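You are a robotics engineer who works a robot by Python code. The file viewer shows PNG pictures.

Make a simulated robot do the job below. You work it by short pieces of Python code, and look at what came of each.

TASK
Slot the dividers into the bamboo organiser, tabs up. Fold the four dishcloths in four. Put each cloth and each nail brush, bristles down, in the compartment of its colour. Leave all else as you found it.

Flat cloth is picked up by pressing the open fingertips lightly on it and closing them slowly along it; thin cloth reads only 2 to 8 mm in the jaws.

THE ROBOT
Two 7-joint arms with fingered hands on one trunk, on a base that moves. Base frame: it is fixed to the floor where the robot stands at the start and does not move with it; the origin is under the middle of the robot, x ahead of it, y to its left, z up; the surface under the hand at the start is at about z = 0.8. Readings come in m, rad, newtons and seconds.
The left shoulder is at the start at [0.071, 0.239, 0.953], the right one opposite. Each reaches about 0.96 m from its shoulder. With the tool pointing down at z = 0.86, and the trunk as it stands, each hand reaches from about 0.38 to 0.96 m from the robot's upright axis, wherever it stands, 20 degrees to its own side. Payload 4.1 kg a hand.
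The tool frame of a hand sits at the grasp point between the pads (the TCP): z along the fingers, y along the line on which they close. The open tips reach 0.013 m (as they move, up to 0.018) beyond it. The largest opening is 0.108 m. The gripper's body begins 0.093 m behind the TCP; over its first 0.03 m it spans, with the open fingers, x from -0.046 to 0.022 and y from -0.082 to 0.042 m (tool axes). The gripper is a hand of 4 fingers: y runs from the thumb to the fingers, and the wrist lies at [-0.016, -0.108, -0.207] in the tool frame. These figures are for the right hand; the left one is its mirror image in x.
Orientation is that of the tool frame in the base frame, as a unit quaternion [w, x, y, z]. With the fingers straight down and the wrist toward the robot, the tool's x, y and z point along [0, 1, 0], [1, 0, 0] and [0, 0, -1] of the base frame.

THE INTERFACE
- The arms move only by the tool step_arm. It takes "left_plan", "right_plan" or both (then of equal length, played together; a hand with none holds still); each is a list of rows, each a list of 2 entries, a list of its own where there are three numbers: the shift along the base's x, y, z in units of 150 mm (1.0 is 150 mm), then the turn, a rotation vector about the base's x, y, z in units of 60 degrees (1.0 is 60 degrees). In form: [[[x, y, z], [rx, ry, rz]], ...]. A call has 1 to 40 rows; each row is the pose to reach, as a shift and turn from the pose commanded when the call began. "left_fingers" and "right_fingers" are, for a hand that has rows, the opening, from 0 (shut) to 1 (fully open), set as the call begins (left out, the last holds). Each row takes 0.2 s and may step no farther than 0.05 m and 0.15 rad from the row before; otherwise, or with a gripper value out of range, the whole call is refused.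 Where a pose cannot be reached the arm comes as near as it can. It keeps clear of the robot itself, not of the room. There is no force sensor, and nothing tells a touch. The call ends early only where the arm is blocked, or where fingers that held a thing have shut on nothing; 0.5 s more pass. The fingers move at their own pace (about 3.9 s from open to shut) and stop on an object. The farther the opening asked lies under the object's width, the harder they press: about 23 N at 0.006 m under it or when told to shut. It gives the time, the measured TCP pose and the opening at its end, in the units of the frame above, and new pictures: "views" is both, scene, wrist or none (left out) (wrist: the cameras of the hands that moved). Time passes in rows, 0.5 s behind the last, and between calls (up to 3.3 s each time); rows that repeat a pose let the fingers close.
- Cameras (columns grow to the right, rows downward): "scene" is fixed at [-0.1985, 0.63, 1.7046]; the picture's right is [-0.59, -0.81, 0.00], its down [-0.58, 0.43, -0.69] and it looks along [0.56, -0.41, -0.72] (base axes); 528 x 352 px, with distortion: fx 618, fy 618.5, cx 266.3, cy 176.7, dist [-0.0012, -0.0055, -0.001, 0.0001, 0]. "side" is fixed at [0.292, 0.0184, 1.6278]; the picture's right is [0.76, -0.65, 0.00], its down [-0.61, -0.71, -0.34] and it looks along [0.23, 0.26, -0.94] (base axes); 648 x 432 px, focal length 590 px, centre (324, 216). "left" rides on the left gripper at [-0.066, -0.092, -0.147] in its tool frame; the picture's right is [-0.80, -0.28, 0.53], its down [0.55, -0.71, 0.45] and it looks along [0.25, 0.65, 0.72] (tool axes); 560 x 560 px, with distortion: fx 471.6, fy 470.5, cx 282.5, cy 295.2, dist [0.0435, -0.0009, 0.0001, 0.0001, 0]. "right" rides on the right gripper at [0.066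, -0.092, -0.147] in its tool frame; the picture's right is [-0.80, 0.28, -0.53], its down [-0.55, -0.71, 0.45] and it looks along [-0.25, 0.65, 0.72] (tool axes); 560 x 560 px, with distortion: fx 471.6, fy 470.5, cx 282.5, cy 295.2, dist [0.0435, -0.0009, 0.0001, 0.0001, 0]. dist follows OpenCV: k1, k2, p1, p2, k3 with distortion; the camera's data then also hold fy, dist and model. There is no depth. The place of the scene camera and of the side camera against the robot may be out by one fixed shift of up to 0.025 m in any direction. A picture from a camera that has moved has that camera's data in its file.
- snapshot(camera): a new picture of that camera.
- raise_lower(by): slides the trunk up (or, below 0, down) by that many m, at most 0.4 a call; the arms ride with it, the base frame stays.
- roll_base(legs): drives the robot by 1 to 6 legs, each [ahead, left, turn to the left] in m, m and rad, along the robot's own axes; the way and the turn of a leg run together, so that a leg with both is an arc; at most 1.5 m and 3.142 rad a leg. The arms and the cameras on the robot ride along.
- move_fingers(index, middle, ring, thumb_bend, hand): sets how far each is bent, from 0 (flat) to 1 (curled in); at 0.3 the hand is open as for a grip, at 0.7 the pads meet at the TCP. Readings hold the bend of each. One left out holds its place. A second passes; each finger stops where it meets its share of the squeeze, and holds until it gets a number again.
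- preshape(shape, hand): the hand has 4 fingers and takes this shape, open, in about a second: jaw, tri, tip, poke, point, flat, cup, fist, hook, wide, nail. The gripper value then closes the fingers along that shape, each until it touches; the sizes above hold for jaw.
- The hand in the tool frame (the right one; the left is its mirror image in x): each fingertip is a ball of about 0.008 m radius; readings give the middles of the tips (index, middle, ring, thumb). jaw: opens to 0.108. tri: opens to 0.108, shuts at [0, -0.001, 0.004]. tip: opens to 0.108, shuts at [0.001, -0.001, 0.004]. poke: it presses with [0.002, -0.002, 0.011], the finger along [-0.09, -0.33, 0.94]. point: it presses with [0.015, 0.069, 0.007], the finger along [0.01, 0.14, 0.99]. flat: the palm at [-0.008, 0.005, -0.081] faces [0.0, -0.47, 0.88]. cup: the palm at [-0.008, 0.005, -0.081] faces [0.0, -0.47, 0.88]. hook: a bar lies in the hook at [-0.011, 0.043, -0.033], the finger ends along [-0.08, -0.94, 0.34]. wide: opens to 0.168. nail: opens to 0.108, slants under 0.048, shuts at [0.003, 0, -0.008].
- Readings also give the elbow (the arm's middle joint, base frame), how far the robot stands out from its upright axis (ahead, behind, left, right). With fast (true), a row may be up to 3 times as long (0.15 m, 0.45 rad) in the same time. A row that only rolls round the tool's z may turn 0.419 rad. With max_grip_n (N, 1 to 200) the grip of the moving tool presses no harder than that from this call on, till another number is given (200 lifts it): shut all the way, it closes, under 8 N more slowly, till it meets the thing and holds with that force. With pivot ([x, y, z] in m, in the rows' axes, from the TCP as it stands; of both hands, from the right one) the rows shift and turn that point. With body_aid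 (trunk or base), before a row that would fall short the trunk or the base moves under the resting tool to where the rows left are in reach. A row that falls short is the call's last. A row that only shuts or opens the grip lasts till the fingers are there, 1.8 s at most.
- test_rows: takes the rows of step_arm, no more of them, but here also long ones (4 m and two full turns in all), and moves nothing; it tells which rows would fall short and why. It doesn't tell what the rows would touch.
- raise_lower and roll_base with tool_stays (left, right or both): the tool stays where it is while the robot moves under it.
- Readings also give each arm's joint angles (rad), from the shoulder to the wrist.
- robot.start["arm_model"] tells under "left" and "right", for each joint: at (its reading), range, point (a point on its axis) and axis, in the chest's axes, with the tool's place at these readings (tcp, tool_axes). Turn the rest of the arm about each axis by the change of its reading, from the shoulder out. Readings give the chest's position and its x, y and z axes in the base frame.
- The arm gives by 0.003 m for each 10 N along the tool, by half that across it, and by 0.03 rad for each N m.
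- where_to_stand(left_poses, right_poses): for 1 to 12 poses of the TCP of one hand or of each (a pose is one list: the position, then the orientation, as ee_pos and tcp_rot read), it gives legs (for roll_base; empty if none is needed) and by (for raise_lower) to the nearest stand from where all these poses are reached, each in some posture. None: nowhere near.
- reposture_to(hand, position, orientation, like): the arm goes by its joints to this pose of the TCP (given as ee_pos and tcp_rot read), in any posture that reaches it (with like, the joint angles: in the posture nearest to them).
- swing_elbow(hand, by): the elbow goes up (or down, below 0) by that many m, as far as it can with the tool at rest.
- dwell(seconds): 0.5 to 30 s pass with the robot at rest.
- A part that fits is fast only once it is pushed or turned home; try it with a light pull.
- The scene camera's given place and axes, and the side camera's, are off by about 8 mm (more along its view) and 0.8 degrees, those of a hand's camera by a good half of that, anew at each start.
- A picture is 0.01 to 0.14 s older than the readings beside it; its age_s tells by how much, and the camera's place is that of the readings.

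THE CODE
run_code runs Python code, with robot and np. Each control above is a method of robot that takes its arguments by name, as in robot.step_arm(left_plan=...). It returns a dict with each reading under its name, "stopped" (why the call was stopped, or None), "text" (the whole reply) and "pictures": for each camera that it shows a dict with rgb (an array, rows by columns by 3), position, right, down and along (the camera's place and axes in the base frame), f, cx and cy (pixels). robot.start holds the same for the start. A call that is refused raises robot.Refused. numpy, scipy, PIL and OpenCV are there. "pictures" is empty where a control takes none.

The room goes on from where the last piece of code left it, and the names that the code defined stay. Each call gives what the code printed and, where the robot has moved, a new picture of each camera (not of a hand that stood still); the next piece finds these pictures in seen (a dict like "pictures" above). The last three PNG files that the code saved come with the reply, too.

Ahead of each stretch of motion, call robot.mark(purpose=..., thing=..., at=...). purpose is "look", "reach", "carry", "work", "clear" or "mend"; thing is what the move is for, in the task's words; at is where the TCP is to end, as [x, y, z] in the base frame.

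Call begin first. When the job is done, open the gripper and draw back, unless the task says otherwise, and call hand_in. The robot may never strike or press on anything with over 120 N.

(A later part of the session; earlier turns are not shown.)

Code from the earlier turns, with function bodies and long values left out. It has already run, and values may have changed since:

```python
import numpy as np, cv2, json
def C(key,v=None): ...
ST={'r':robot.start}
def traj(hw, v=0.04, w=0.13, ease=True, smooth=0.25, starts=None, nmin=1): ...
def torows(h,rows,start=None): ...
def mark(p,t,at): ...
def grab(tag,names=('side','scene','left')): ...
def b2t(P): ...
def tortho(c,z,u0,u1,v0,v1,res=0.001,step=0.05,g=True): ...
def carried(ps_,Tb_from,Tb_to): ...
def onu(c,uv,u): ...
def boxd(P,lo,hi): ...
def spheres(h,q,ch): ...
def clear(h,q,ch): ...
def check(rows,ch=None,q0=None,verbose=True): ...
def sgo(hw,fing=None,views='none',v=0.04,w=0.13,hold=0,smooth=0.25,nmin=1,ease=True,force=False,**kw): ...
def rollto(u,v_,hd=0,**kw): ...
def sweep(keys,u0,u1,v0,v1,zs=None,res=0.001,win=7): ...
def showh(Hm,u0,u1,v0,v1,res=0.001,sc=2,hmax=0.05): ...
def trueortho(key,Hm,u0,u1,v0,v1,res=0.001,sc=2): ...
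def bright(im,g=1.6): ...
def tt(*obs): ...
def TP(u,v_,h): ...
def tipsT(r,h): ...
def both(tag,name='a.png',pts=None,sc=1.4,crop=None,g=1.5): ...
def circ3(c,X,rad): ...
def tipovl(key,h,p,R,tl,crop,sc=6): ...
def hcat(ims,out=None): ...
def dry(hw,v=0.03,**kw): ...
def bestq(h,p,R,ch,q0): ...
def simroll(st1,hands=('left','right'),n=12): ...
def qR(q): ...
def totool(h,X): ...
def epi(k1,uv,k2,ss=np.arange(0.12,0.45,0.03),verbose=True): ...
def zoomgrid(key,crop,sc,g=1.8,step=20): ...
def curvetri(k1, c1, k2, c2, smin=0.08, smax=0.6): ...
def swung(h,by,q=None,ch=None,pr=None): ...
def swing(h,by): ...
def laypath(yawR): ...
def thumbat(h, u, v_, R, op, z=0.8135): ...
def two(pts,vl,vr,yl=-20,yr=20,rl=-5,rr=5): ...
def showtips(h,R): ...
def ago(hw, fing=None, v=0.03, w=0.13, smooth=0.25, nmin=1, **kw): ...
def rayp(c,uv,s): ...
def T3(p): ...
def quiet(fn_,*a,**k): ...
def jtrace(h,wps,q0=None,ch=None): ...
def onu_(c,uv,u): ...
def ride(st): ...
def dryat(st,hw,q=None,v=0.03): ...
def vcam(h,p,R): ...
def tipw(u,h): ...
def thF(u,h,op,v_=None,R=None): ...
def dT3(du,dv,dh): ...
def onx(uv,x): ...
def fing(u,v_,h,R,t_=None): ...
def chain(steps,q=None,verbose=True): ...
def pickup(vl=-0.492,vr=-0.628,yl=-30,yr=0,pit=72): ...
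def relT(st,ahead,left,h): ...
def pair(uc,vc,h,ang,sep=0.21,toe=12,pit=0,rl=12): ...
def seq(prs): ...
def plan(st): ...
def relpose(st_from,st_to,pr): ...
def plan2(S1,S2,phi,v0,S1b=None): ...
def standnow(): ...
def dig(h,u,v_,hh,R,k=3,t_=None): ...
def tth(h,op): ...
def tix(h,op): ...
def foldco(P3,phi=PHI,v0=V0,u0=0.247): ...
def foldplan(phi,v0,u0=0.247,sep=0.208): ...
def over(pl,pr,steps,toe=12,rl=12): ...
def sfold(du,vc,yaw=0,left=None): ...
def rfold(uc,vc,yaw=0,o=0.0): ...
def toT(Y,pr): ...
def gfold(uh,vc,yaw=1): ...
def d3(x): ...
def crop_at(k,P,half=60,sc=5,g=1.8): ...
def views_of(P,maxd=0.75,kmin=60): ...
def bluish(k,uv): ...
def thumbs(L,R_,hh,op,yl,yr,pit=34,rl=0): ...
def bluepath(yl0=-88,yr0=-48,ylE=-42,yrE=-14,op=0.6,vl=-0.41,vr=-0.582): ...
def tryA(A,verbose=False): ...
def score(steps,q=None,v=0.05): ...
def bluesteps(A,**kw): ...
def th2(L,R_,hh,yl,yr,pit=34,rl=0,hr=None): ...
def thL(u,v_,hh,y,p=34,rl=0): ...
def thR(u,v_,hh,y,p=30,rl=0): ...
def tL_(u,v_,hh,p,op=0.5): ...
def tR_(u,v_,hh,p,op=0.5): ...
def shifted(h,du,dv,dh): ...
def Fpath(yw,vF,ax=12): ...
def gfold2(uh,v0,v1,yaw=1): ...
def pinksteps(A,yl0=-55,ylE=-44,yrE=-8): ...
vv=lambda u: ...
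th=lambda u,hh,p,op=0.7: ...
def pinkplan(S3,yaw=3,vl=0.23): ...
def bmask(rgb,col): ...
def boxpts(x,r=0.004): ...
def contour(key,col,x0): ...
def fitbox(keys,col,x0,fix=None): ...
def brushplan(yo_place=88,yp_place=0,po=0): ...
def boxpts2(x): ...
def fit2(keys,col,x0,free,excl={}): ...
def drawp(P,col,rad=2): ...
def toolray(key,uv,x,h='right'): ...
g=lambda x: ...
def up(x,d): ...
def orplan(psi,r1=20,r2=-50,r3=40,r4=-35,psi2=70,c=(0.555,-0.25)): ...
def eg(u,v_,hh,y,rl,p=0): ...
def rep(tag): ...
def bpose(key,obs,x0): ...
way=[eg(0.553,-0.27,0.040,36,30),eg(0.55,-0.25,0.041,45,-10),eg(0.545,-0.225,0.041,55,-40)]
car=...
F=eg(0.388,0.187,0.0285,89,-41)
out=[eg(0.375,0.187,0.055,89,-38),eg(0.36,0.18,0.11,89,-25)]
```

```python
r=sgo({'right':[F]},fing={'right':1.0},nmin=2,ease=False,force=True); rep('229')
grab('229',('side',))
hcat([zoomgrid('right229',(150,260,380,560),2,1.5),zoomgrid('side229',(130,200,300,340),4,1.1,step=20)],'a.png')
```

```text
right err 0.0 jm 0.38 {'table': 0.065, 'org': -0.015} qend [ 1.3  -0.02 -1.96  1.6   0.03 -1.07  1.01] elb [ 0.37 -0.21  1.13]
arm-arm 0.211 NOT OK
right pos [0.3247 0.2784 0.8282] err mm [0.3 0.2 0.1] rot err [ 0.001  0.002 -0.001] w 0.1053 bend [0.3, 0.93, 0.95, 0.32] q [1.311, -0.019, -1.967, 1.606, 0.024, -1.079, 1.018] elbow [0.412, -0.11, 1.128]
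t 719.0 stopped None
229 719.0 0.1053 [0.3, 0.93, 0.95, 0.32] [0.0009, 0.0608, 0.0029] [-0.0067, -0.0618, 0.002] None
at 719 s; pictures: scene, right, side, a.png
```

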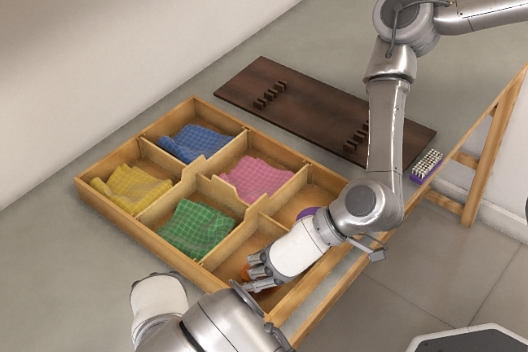

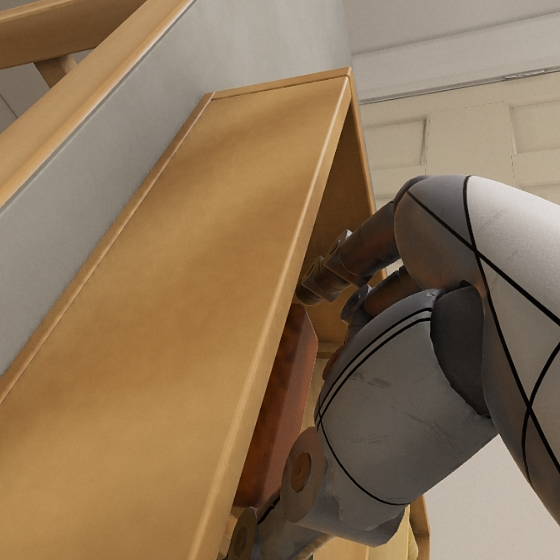

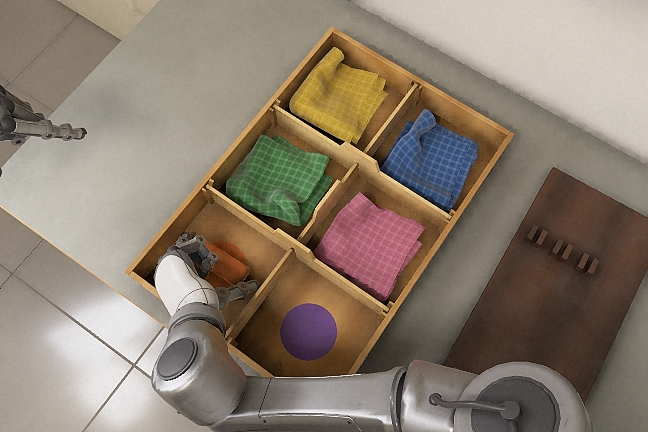

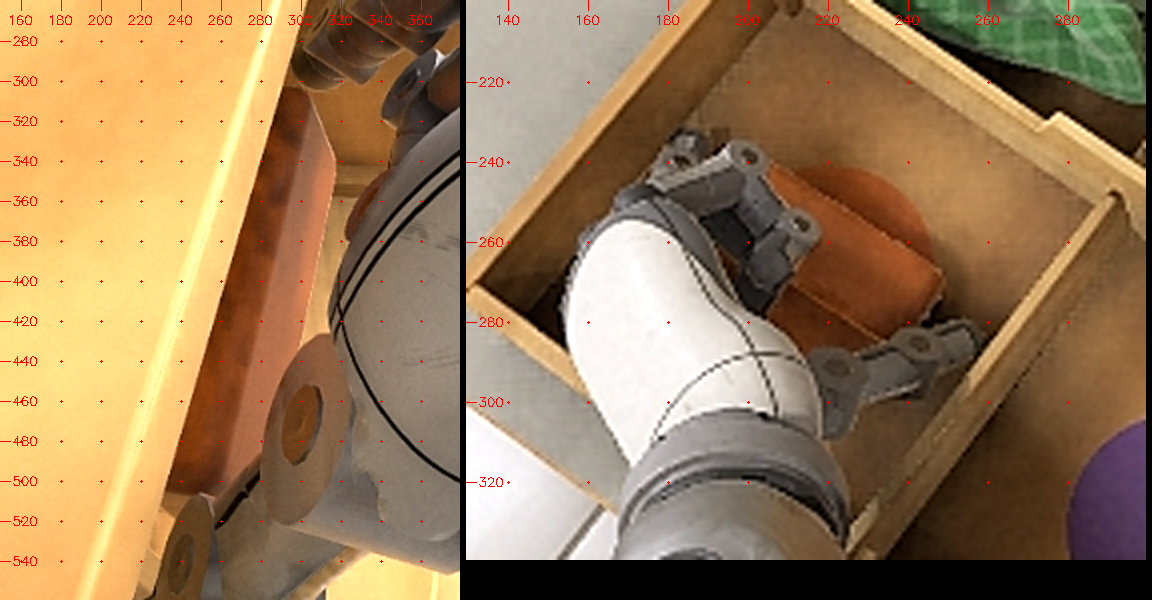

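```python
Q1=eg(0.2875,-0.222,0.0102,87.7,28)
way=[eg(0.38,0.187,0.06,89,-39)+(0.014,),eg(0.365,0.18,0.11,89,-30)+(0.025,),eg(0.33,-0.05,0.125,88,0),eg(0.315,-0.21,0.10,87.7,24),up(Q1,0.05)]
ok,q=dry({'right':way})
psi=35; cB=(0.558,-0.268)
w2=[Q1]; w3=[eg(0.295,-0.222,0.03,87,25),eg(0.37,-0.235,0.075,72,5),eg(0.50,-0.26,0.075,45,-28),eg(*cB,0.045,psi,-50),eg(*cB,0.0285,psi,-56)]
now=standnow(); ok2,q2=chain([(now,{'right':way}),(now,{'right':w2}),(now,{'right':w3})])
```

```text
right err 0.0377 jm 0.0 {'shelf': 0.046, 'table': 0.07, 'org': -0.01, 'rack': 0.055} qend [ 1.7   0.82 -2.57  2.17  0.89  0.33  0.66] elb [ 0.39 -0.48  1.35]
arm-arm 0.185 NOT OK
(-0.0673734197943652, -0.11862167721463154, 4.0362583950648965, 0.3014) right err 0.0388 jm 0.0 {'shelf': 0.049, 'table': 0.074, 'org': -0.006, 'rack': 0.056} qend [ 1.7   0.82 -2.57  2.16  0.87  0.34  0.69] elb [ 0.39 -0.48  1.35]
     arm-arm 0.184 NOT OK
(-0.0673734197943652, -0.11862167721463154, 4.0362583950648965, 0.3014) right err 0.0 jm 0.01 {'shelf': 0.054, 'table': 0.046, 'rack': -0.004} qend [ 1.51  0.85 -2.5   2.13  0.84  0.21  0.64] elb [ 0.39 -0.51  1.29]
     arm-arm 0.342 NOT OK
(-0.0673734197943652, -0.11862167721463154, 4.0362583950648965, 0.3014) right err 0.0 jm 0.08 {'shelf': 0.082, 'table': 0.022, 'org': 0.081, 'rack': -0.028} qend [ 0.96  0.68 -1.8   1.82 -0.16 -1.6   1.06] elb [ 0.34 -0.5   1.09]
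     arm-arm 0.343 NOT OK
at 719 s; pictures: none, as the robot has not moved
```

```python
def purplan(r1,psi,cB):
    Q1=eg(0.2875,-0.222,0.0102,87.7,r1)
    return [eg(0.33,-0.12,0.125,88,r1*0.3),up(Q1,0.06),Q1,eg(0.295,-0.222,0.03,87,r1-3),eg(0.37,-0.235,0.075,72,0),eg(0.50,-0.26,0.075,45,-28),eg(*cB,0.0285,psi,-57),eg(*cB,0.036,psi,0),eg(*cB,0.028,psi,46),
            eg(0.54,-0.225,0.041,55,-40),eg(0.40,0.0,0.10,85,-40),eg(0.386,0.028,0.0285,89,-41)]
qq=quiet(dry,{'right':[eg(0.38,0.187,0.06,89,-39),eg(0.365,0.18,0.125,89,-30)]})[0][1]
res=[]
for u in (-0.07,-0.11,-0.15):
  for v_ in (-0.12,-0.2,-0.28):
    for hd in (4,14,24):
        w,q=score([((u,v_,hd,0.3),{'right':purplan(24,35,(0.555,-0.268))})],q=qq)
        if q is not None: res.append(((u,v_,hd),w))
for x in sorted(res,key=lambda x:-x[1]['jm']): print(x)
```

```text
((-0.15, -0.28, 24), {'err': 0.0, 'jm': 0.23, 'cl': -0.024, 'aa': 0.221, 'elb': 1.546})
((-0.07, -0.2, 4), {'err': 0.0, 'jm': 0.172, 'cl': -0.025, 'aa': 0.221, 'elb': 1.578})
((-0.11, -0.2, 14), {'err': 0.0, 'jm': 0.171, 'cl': -0.015, 'aa': 0.222, 'elb': 1.585})
((-0.07, -0.28, 14), {'err': 0.0, 'jm': 0.157, 'cl': -0.023, 'aa': 0.221, 'elb': 1.692})
((-0.11, -0.28, 24), {'err': 0.0, 'jm': 0.15, 'cl': -0.015, 'aa': 0.222, 'elb': 1.735})
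((-0.11, -0.2, 24), {'err': 0.0, 'jm': 0.095, 'cl': -0.023, 'aa': 0.218, 'elb': 1.685})
((-0.11, -0.2, 4), {'err': 0.0, 'jm': 0.092, 'cl': -0.025, 'aa': 0.222, 'elb': 1.384})
((-0.07, -0.2, 14), {'err': 0.0, 'jm': 0.089, 'cl': -0.016, 'aa': 0.219, 'elb': 1.745})
((-0.07, -0.28, 24), {'err': 0.0, 'jm': 0.069, 'cl': -0.019, 'aa': 0.219, 'elb': 1.812})
((-0.07, -0.12, 4), {'err': 0.0, 'jm': 0.057, 'cl': -0.015, 'aa': 0.22, 'elb': 1.551})
((-0.07, -0.12, 14), {'err': 0.0, 'jm': 0.03, 'cl': -0.025, 'aa': 0.215, 'elb': 1.655})
((-0.07, -0.2, 24), {'err': 0.0, 'jm': 0.017, 'cl': -0.024, 'aa': 0.214, 'elb': 1.791})
((-0.11, -0.12, 24), {'err': 0.0, 'jm': 0.013, 'cl': -0.015, 'aa': 0.214, 'elb': 1.626})
at 719 s; pictures: none, as the robot has not moved
```

```python
Q1=eg(0.2875,-0.222,0.0102,87.7,22)
way=[eg(0.38,0.187,0.06,89,-39)+(0.014,),eg(0.365,0.18,0.11,89,-30)+(0.025,),eg(0.335,-0.08,0.115,86,-4),eg(0.315,-0.21,0.085,87.7,16),up(Q1,0.045)]
ok,q=dry({'right':way+[Q1]})
rows=traj({'right':way+[Q1]},0.04)['right']; print(len(rows))
print(robot.test_rows(right_plan=torows('right',rows))['text'][:400])
```

```text
right err 0.0 jm 0.11 {'shelf': 0.085, 'table': 0.051, 'org': -0.01, 'rack': 0.001} qend [ 1.38  0.98 -2.3   2.22  0.88 -0.03  0.47] elb [ 0.36 -0.56  1.26]
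arm-arm 0.185 NOT OK
18
every row is in reach
right fingertips at the last pose, as now bent (base frame): [[0.323, -0.083, 0.809], [0.361, -0.142, 0.856], [0.382, -0.143, 0.858], [0.349, -0.202, 0.809]]
at 719 s; pictures: scene, side
```

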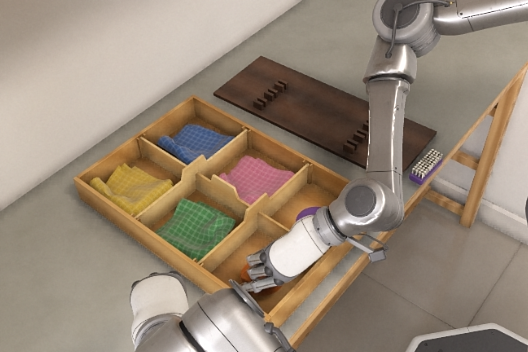

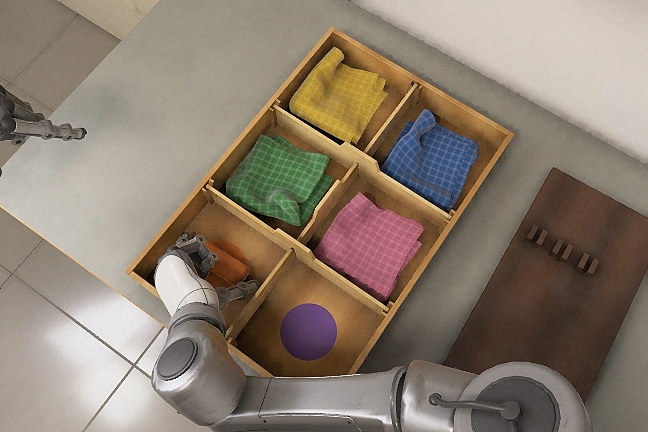

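```python
mark('mend','purple nail brush',way[-1][0])
r=sgo({'right':way},v=0.035,force=True); rep('230'); grab('230',('side','scene','left'))
hcat([tortho(C('right230'),0.829,0.22,0.36,-0.30,-0.15,res=0.00025,step=0.02),zoomgrid('right230',(130,280,360,560),2,1.3)],'a.png')
```

```text
right err 0.0 jm 0.11 {'shelf': 0.079, 'table': 0.07, 'org': -0.01, 'rack': 0.043} qend [ 1.58  0.97 -2.43  2.26  0.92  0.07  0.51] elb [ 0.37 -0.54  1.32]
arm-arm 0.185 NOT OK
right pos [ 0.3498 -0.1394  0.8551] err mm [ 0.2 -0.3  0.5] rot err [ 0.004  0.001 -0.005] w 0.1053 bend [0.3, 0.93, 0.95, 0.32] q [1.553, 0.99, -2.417, 2.26, 0.82, 0.063, 0.595] elbow [0.491, -0.437, 1.316]
t 723.2 stopped None
230 723.2 0.1053 [0.3, 0.93, 0.95, 0.32] [0.0009, 0.0608, 0.0029] [-0.0067, -0.0618, 0.002] None
at 723 s; pictures: scene, right, side, a.png
```

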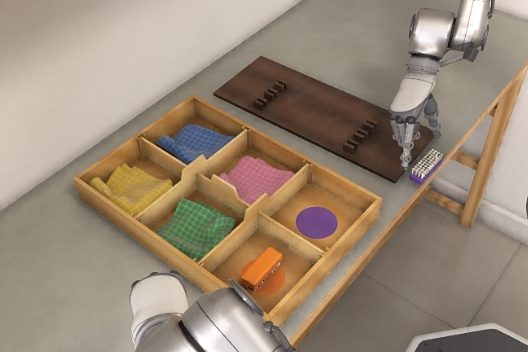

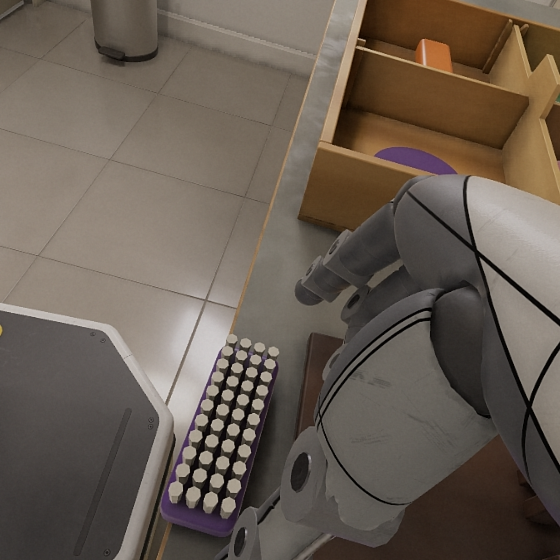

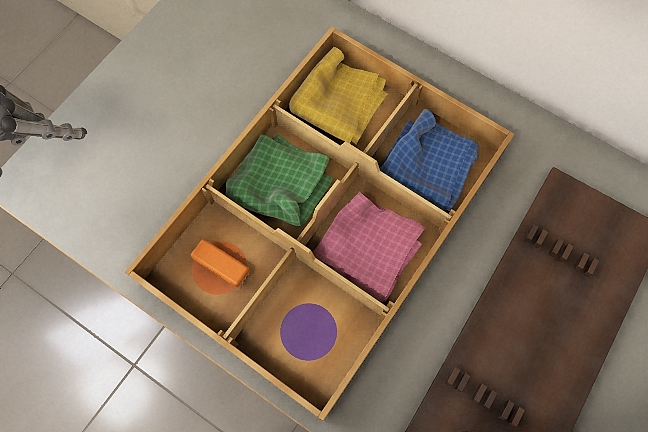

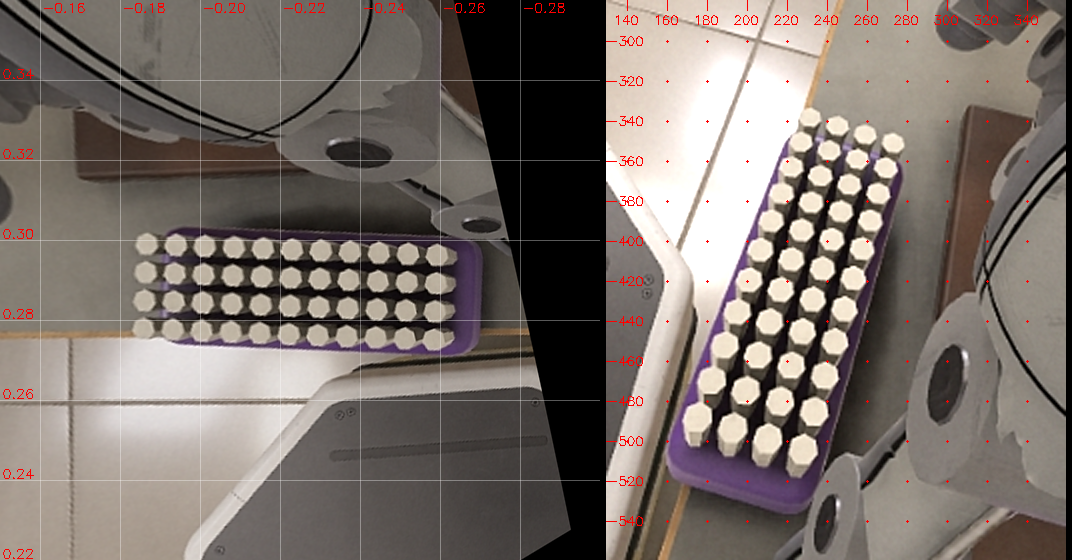

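```python
Q1=eg(0.2873,-0.2225,0.0104,87.9,22)
mark('mend','purple nail brush',Q1[0])
r=sgo({'right':[Q1]},v=0.014,force=True)
r=sgo({'right':[Q1]},fing={'right':0.0},nmin=1,max_grip_n=6,force=True); rep('231')
print(np.round(tipsT(ST['r'],'right')-[0,0,0.799],4))
hcat([zoomgrid('right231',(150,260,380,560),2,1.3),zoomgrid('right211',(150,260,380,560),2,1.3)],'a.png')
```

```text
right err 0.0 jm 0.15 {'shelf': 0.084, 'table': 0.051, 'rack': 0.001} qend [ 1.38  0.97 -2.32  2.21  0.79 -0.01  0.55] elb [ 0.36 -0.56  1.26]
arm-arm 0.343 NOT OK
right pos [ 0.3329 -0.143   0.8137] err mm [-0.1 -0.2  0.6] rot err [0.001 0.001 0.001] w 0.1053 bend [0.3, 0.93, 0.95, 0.32] q [1.382, 0.981, -2.318, 2.218, 0.775, -0.016, 0.56] elbow [0.489, -0.45, 1.263]
t 724.6 stopped None
right err 0.0 jm 0.25 {'table': 0.051, 'rack': 0.001} qend [ 1.39  0.97 -2.32  2.21  0.78 -0.01  0.56] elb [ 0.36 -0.56  1.26]
arm-arm 0.344 NOT OK
right pos [ 0.3333 -0.1431  0.8141] err mm [ 0.3 -0.3  1. ] rot err [-0.003 -0.001 -0.001] w 0.094 bend [0.35, 0.96, 0.97, 0.39] q [1.384, 0.981, -2.318, 2.218, 0.777, -0.019, 0.562] elbow [0.489, -0.45, 1.263]
t 726.1 stopped None
231 726.1 0.094 [0.35, 0.96, 0.97, 0.39] [-0.0005, 0.0527, 0.0057] [-0.005, -0.0478, 0.0028] None
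[[ 0.2897 -0.1702  0.0088]
 [ 0.3143 -0.2292  0.0627]
 [ 0.3346 -0.2349  0.0632]
 [ 0.2853 -0.2707  0.0114]]
at 726 s; pictures: scene, right, side, a.png
```

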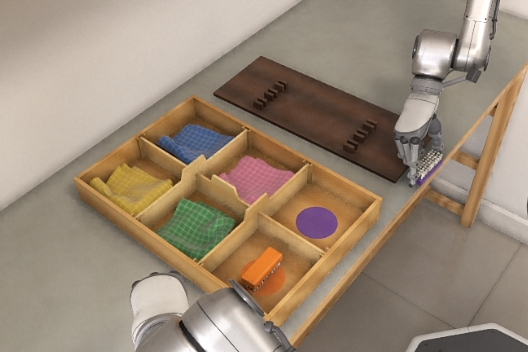

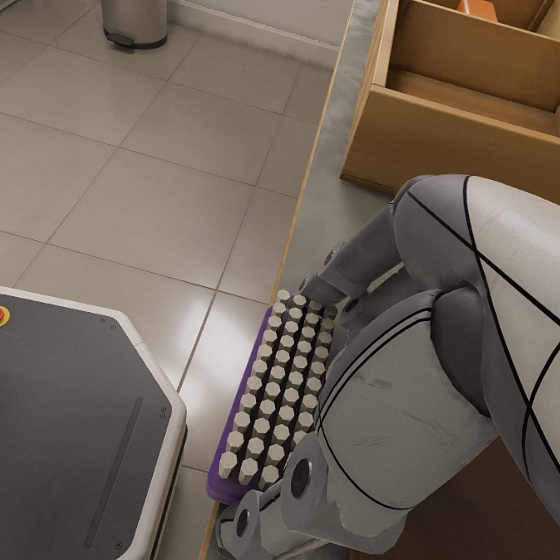

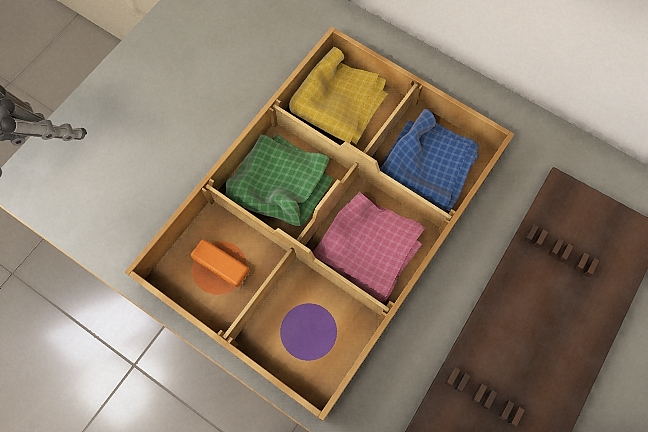

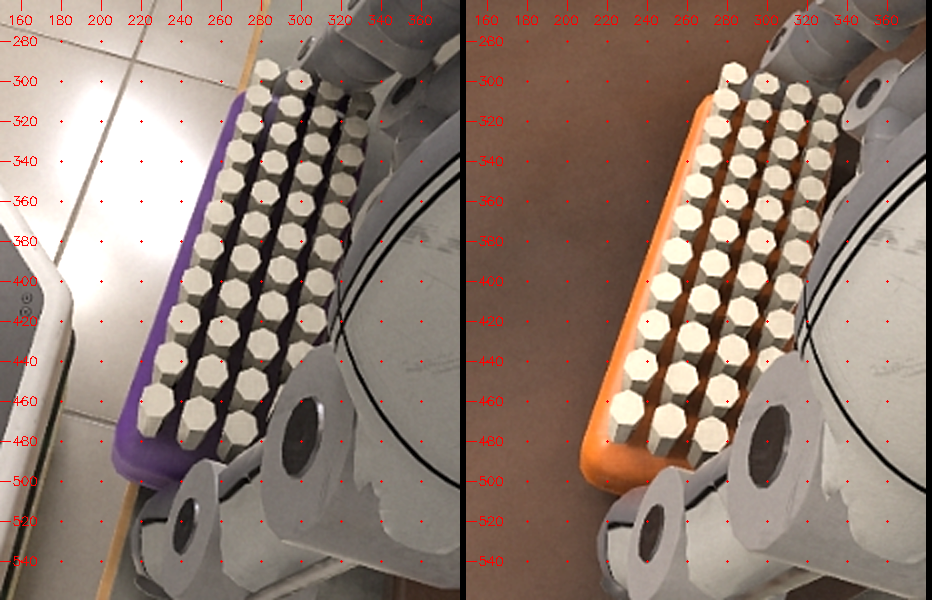

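```python
r=sgo({'right':[shifted('right',0,0,0.002)]},nmin=1,hold=3,ease=False,force=True); rep('232')
print(np.round(tipsT(ST['r'],'right')-[0,0,0.799],4)); grab('232',('scene',))
hcat([zoomgrid('right231',(150,240,380,560),3,1.6),zoomgrid('right232',(150,240,380,560),3,1.6),zoomgrid('scene232',(390,130,455,200),8,1.3,step=10)],'a.png')
```

```text
right err 0.0 jm 0.24 {'table': 0.053, 'rack': 0.003} qend [ 1.39  0.97 -2.32  2.21  0.79 -0.01  0.55] elb [ 0.36 -0.56  1.26]
arm-arm 0.344 NOT OK
right pos [ 0.3334 -0.1427  0.8152] err mm [0.4 0.1 0.1] rot err [0.001 0.001 0.   ] w 0.0924 bend [0.35, 1.0, 1.0, 0.4] q [1.388, 0.983, -2.32, 2.22, 0.777, -0.014, 0.562] elbow [0.489, -0.45, 1.264]
t 727.4 stopped None
232 727.4 0.0924 [0.35, 1.0, 1.0, 0.4] [-0.0005, 0.0527, 0.0057] [-0.0044, -0.0463, 0.0024] None
[[ 0.2898 -0.1698  0.0101]
 [ 0.3192 -0.2278  0.0723]
 [ 0.3376 -0.2303  0.0716]
 [ 0.2853 -0.2688  0.0129]]
at 727 s; pictures: scene, side, a.png
```

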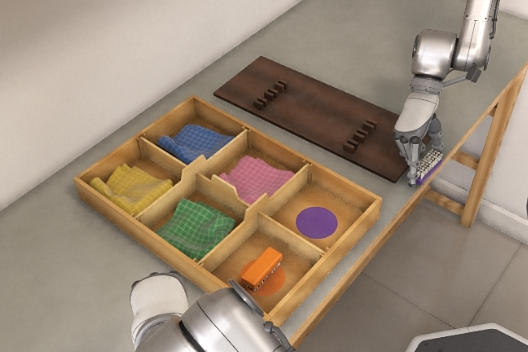

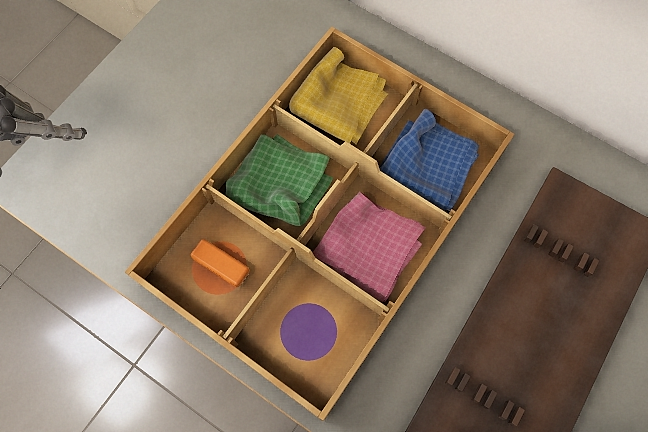

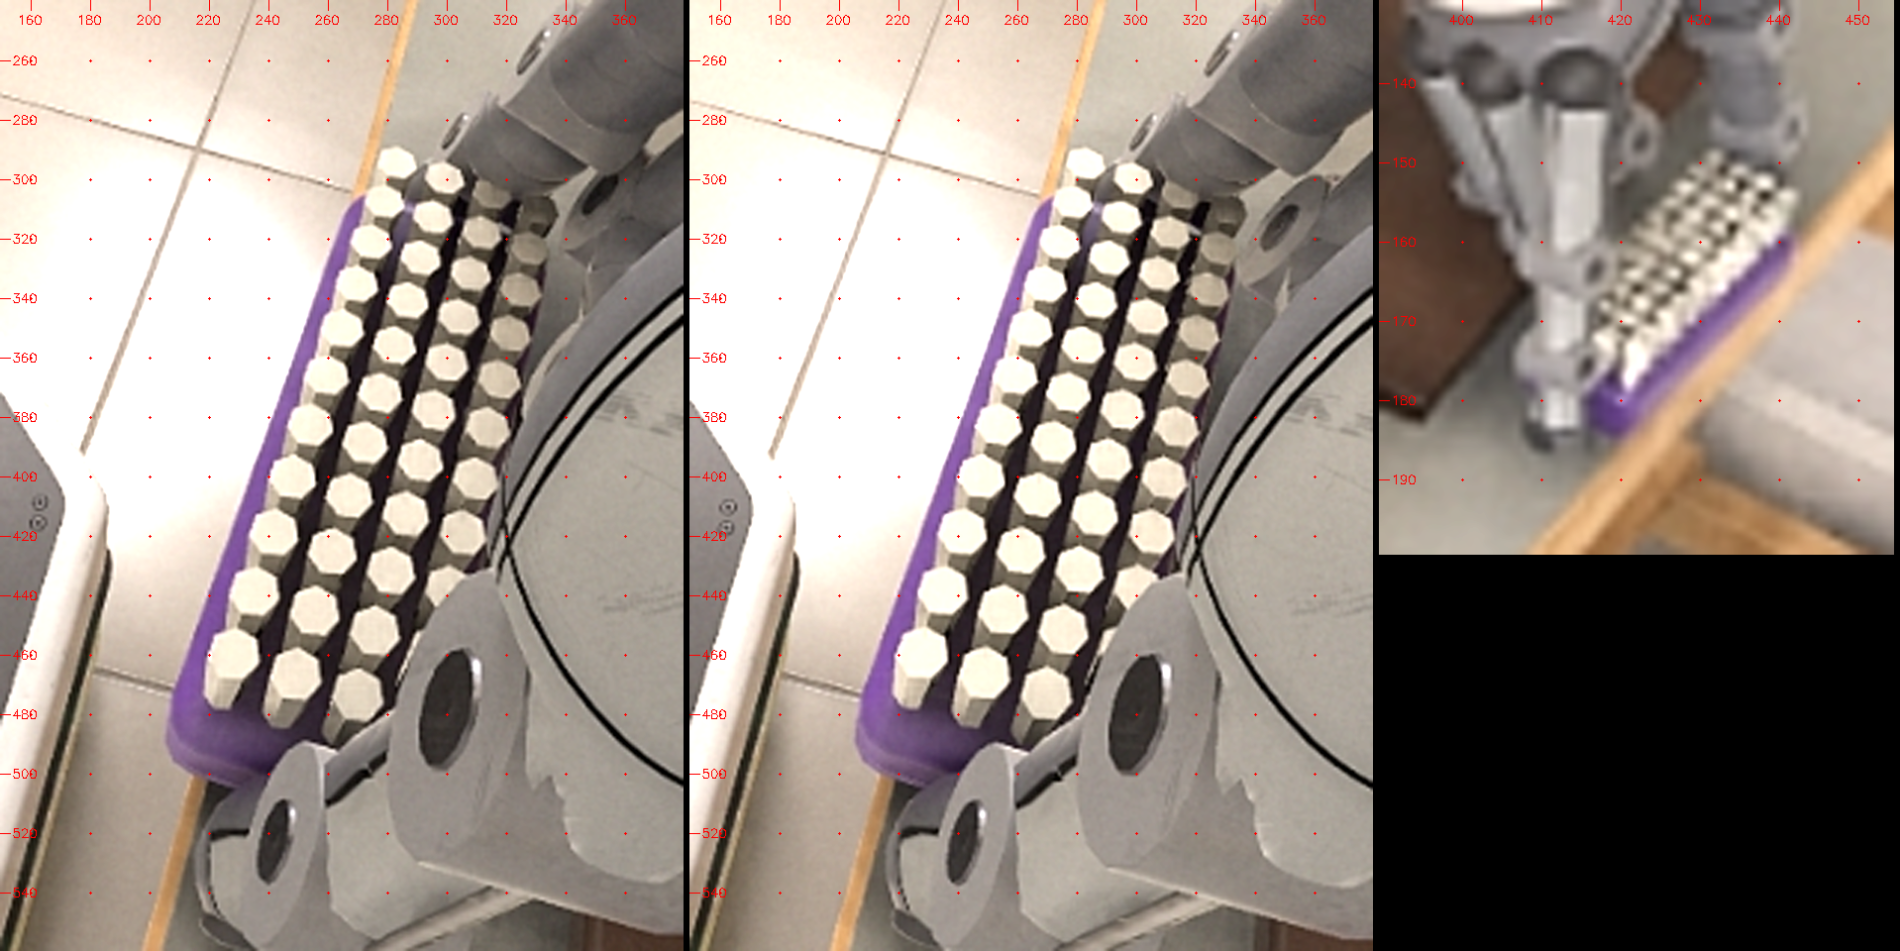

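```python
way=[eg(0.296,-0.2225,0.024,87.9,22),eg(0.325,-0.225,0.030,86,18),eg(0.365,-0.232,0.034,82,10)]
mark('mend','purple nail brush',way[-1][0])
r=sgo({'right':way},v=0.013,force=True,smooth=0.15); rep('233')
hcat([zoomgrid('right232',(150,240,380,560),2,1.4),zoomgrid('right233',(150,240,380,560),2,1.4)],'a.png')
```

```text
right err 0.0 jm 0.2 {'shelf': 0.099, 'table': 0.057, 'rack': 0.007} qend [ 1.3   1.11 -2.1   2.21  0.7  -0.19  0.57] elb [ 0.33 -0.6   1.26]
arm-arm 0.344 NOT OK
right pos [ 0.4098 -0.1322  0.8364] err mm [-0.1  0.1  0. ] rot err [0.002 0.004 0.004] w 0.0901 bend [0.36, 1.0, 1.0, 0.4] q [1.302, 1.114, -2.108, 2.211, 0.674, -0.173, 0.586] elbow [0.468, -0.498, 1.261]
t 729.5 stopped None
233 729.5 0.0901 [0.36, 1.0, 1.0, 0.4] [0.0011, 0.0506, 0.0074] [-0.0044, -0.0463, 0.0024] None
at 729 s; pictures: scene, right, side, a.png
```

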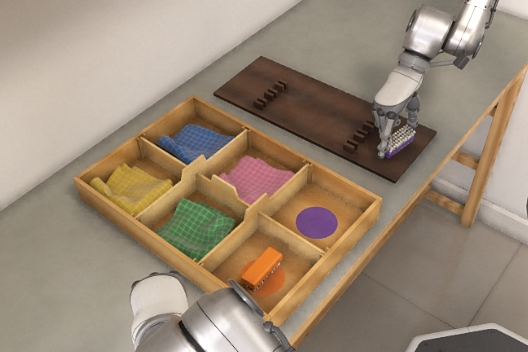

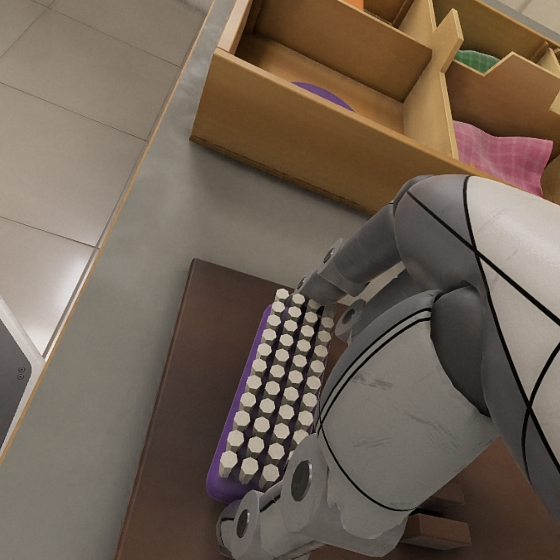

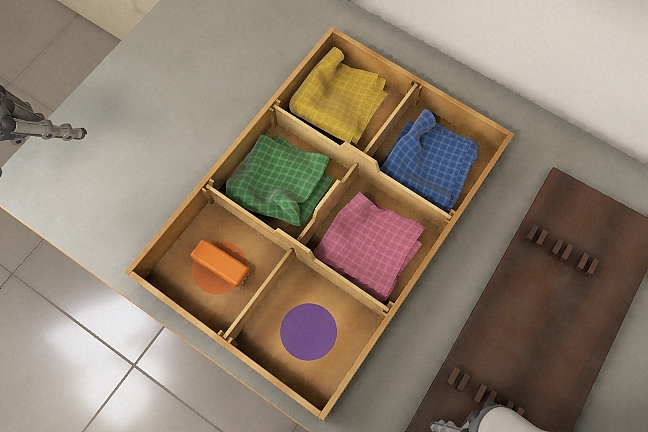

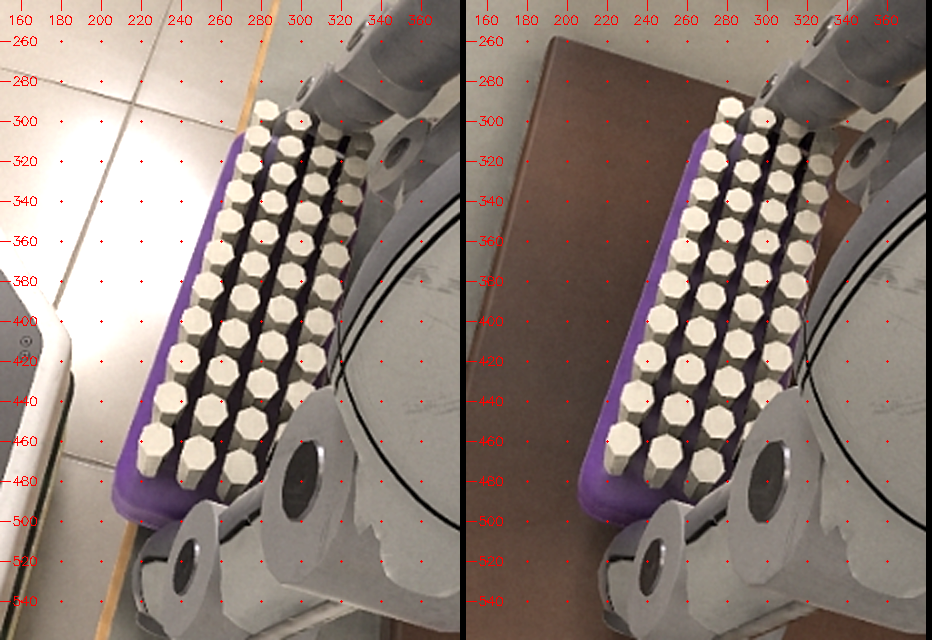

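```python
psi=35; cB=(0.560,-0.270)
way=[eg(0.385,-0.236,0.068,76,2),eg(0.50,-0.258,0.07,50,-30),eg(0.548,-0.268,0.048,38,-50),eg(*cB,0.0292,psi,-57)+(0.008,)]
ok,q=dry({'right':way})
mark('mend','purple nail brush',way[-1][0])
r=sgo({'right':way},v=0.02,w=0.13,force=True,smooth=0.15); rep('234')
hcat([zoomgrid('right234',(150,260,380,560),3,1.6),zoomgrid('right214',(150,260,380,560),3,1.6)],'a.png')
```

```text
right err 0.0 jm 0.2 {'table': 0.02, 'org': 0.08, 'rack': -0.028} qend [ 0.91  0.68 -1.74  1.81 -0.2  -1.61  1.  ] elb [ 0.34 -0.5   1.08]
arm-arm 0.345 NOT OK
right err 0.0 jm 0.2 {'table': 0.02, 'org': 0.08, 'rack': -0.028} qend [ 0.92  0.68 -1.75  1.81 -0.2  -1.61  1.01] elb [ 0.34 -0.5   1.08]
arm-arm 0.344 NOT OK
right pos [ 0.6071 -0.1168  0.8279] err mm [-0.1  0.3  0.2] rot err [-0.001 -0.004  0.005] w 0.0842 bend [0.38, 1.0, 1.0, 0.42] q [0.937, 0.686, -1.775, 1.829, -0.197, -1.618, 1.028] elbow [0.456, -0.4, 1.084]
t 733.3 stopped None
234 733.3 0.0842 [0.38, 1.0, 1.0, 0.42] [0.0018, 0.0501, 0.0047] [-0.0048, -0.0453, 0.0024] None
at 733 s; pictures: scene, right, side, a.png
```

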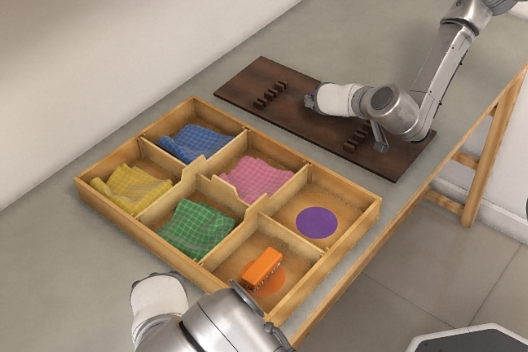

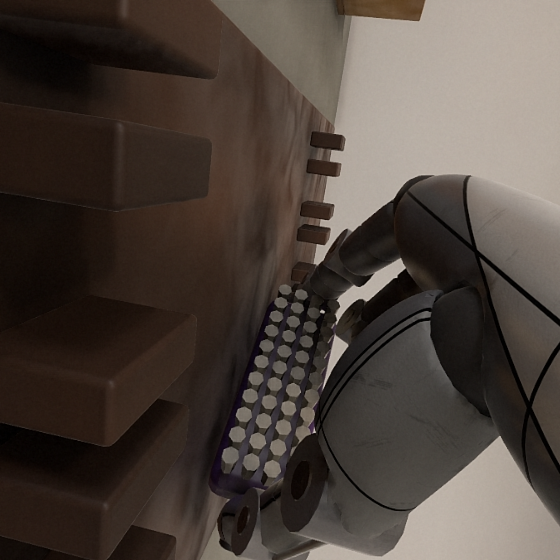

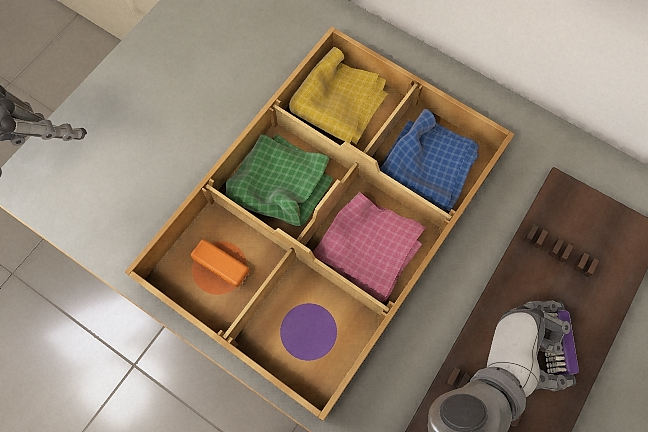

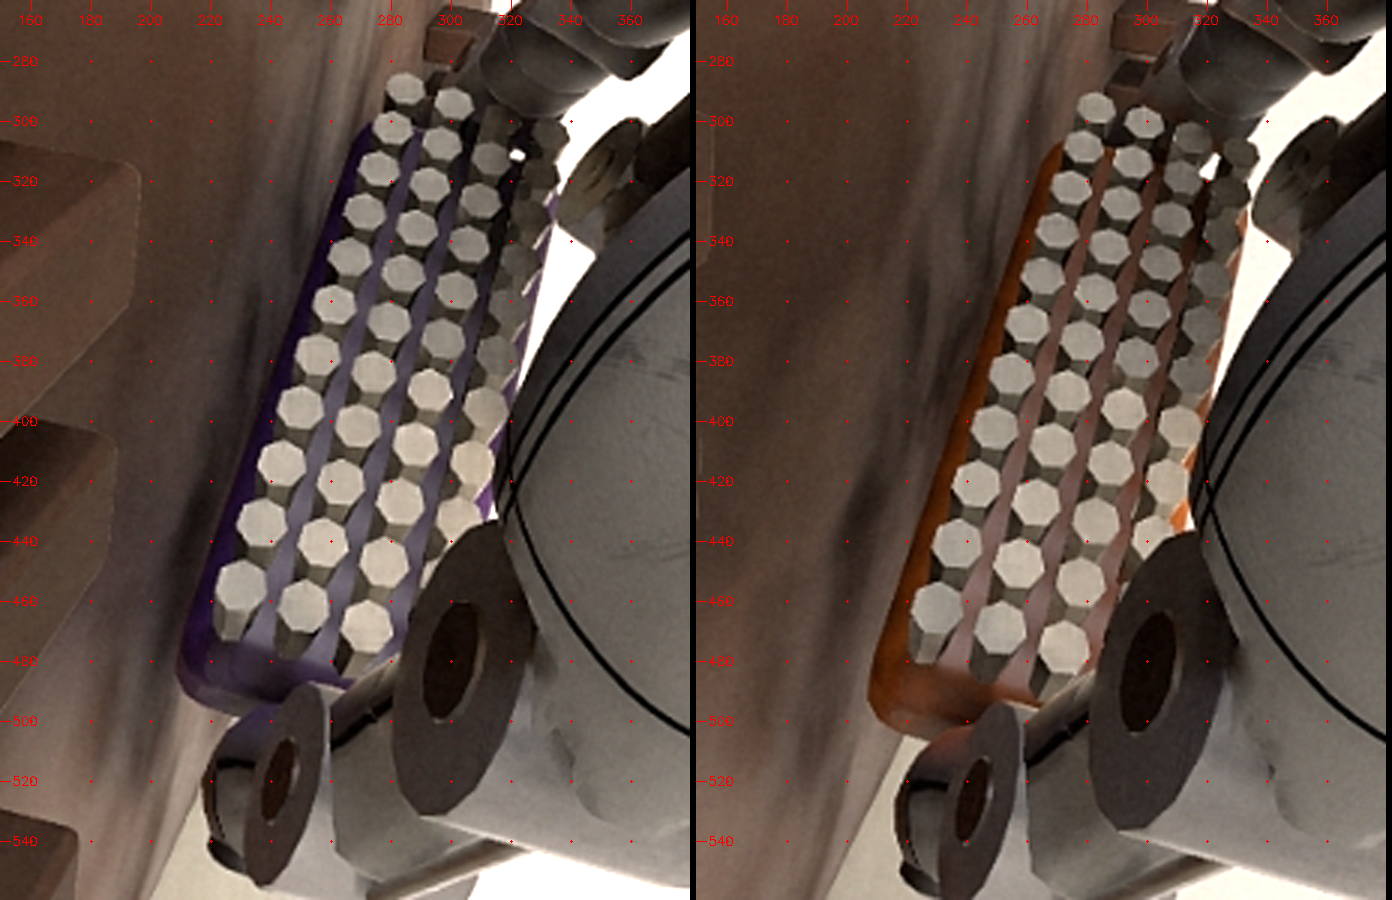

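```python
S1=eg(0.5612,-0.2692,0.0283,psi,-57)
r=sgo({'right':[eg(*cB,0.0283,psi,-57)]},fing={'right':0.93},nmin=3,ease=False,force=True); rep('235')
r=sgo({'right':[S1]},fing={'right':1.0},nmin=2,ease=False,force=True); rep('236'); grab('236',('side',))
hcat([zoomgrid('right236',(150,260,380,560),3,1.8),tortho(C('side236'),0.841,0.50,0.62,-0.33,-0.21,res=0.00022,step=0.02)],'a.png')
```

```text
right err 0.0 jm 0.39 {'table': 0.019, 'org': 0.08, 'rack': -0.028} qend [ 0.93  0.68 -1.77  1.82 -0.19 -1.61  1.02] elb [ 0.34 -0.5   1.08]
arm-arm 0.346 NOT OK
right pos [ 0.6072 -0.1166  0.8271] err mm [0.  0.5 0.3] rot err [ 0.001 -0.005  0.006] w 0.1026 bend [0.33, 0.93, 0.95, 0.33] q [0.935, 0.686, -1.775, 1.826, -0.199, -1.616, 1.031] elbow [0.456, -0.4, 1.084]
t 735.4 stopped None
235 735.4 0.1026 [0.33, 0.93, 0.95, 0.33] [-0.0003, 0.0555, 0.0052] [-0.0068, -0.0584, 0.0033] None
right err 0.0 jm 0.39 {'table': 0.019, 'org': 0.079, 'rack': -0.028} qend [ 0.93  0.68 -1.77  1.81 -0.19 -1.61  1.02] elb [ 0.34 -0.5   1.08]
arm-arm 0.346 NOT OK
right pos [ 0.6087 -0.1164  0.8274] err mm [ 0.6 -0.4  0.6] rot err [ 0.001 -0.005  0.006] w 0.1037 bend [0.31, 0.93, 0.95, 0.31] q [0.937, 0.686, -1.773, 1.824, -0.197, -1.613, 1.03] elbow [0.456, -0.4, 1.084]
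t 736.9 stopped None
236 736.9 0.1037 [0.31, 0.93, 0.95, 0.31] [0.0002, 0.058, 0.004] [-0.0067, -0.061, 0.0021] None
at 737 s; pictures: scene, right, side, a.png
```

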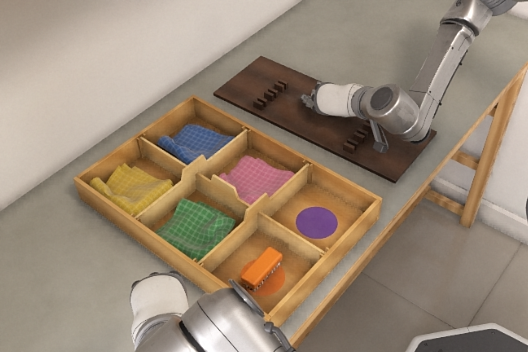

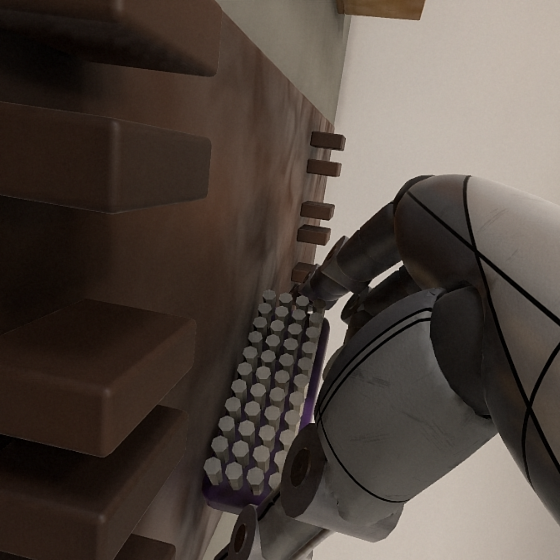

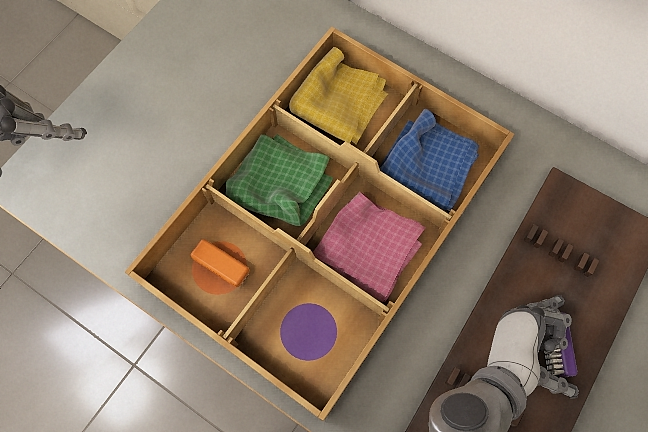

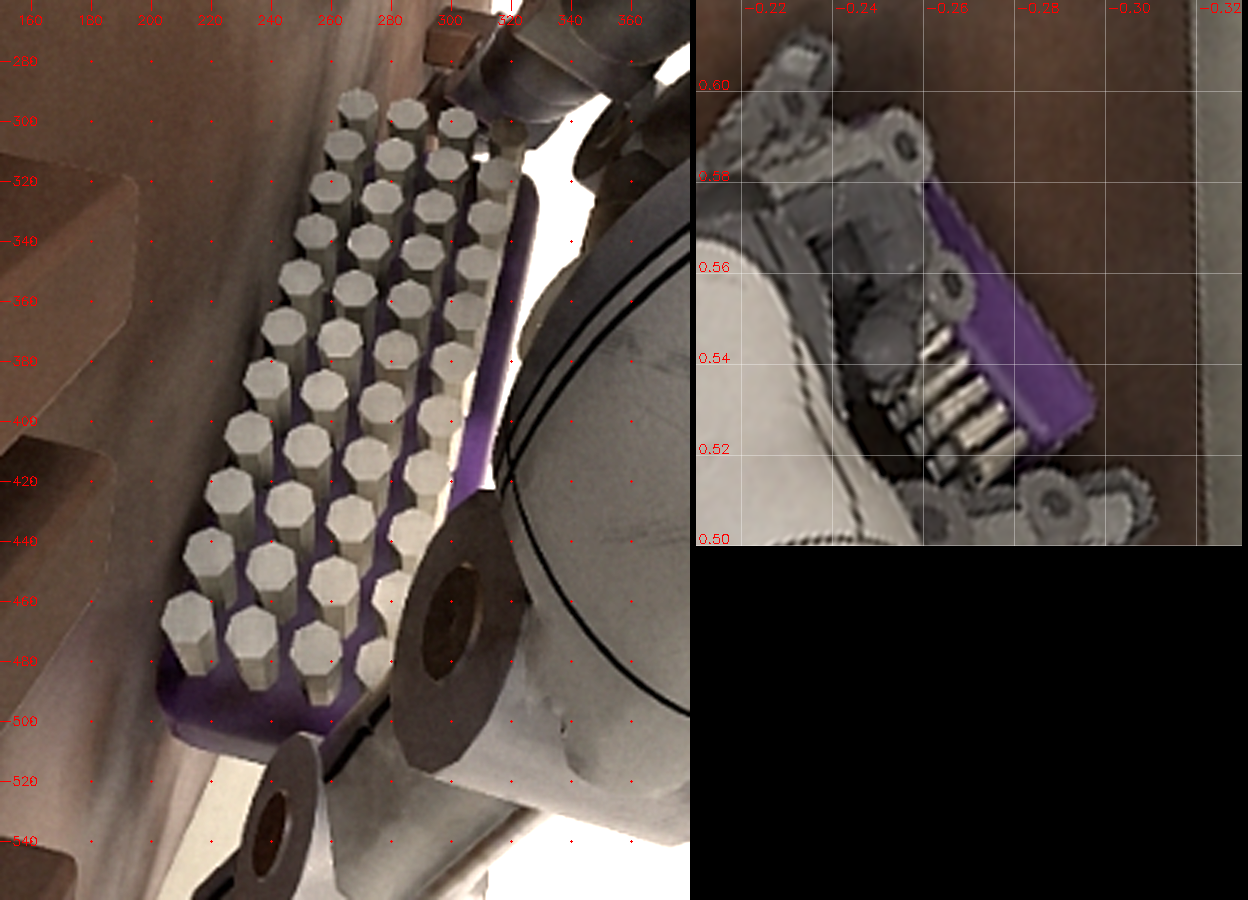

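```python
cB2=(0.5592,-0.2668); psiB=35.5
sw=[eg(*cB2,0.039,psiB,-30),eg(*cB2,0.039,psiB,20),eg(*cB2,0.028,psiB,48)]
mark('mend','purple nail brush',sw[-1][0])
r=sgo({'right':sw},v=0.015,w=0.14,force=True); rep('237'); grab('237',('side',))
print(np.round(tipsT(ST['r'],'right')-[0,0,0.799],4))
hcat([tortho(C('side237'),0.841,0.50,0.62,-0.33,-0.21,res=0.00022,step=0.02),zoomgrid('right237',(150,260,380,560),2,1.4),zoomgrid('right221',(150,260,380,560),2,1.3)],'a.png')
```

```text
right err 0.0 jm 0.42 {'table': 0.027, 'org': 0.087, 'rack': -0.023} qend [ 0.82  0.97 -1.13  1.44  2.29 -0.66 -0.23] elb [ 0.3  -0.6   1.13]
arm-arm 0.345 NOT OK
right pos [ 0.6087 -0.1179  0.8309] err mm [-0.3 -0.9  0. ] rot err [-0.002 -0.001 -0.001] w 0.1037 bend [0.31, 0.93, 0.95, 0.31] q [0.792, 0.976, -1.087, 1.463, 2.229, -0.667, -0.188] elbow [0.431, -0.509, 1.123]
t 740.4 stopped None
237 740.4 0.1037 [0.31, 0.93, 0.95, 0.31] [0.0002, 0.058, 0.004] [-0.0067, -0.061, 0.0021] None
[[ 0.6061 -0.234   0.0272]
 [ 0.5807 -0.3062  0.0596]
 [ 0.5873 -0.3237  0.053 ]
 [ 0.5093 -0.3036  0.0278]]
at 740 s; pictures: scene, right, side, a.png
```

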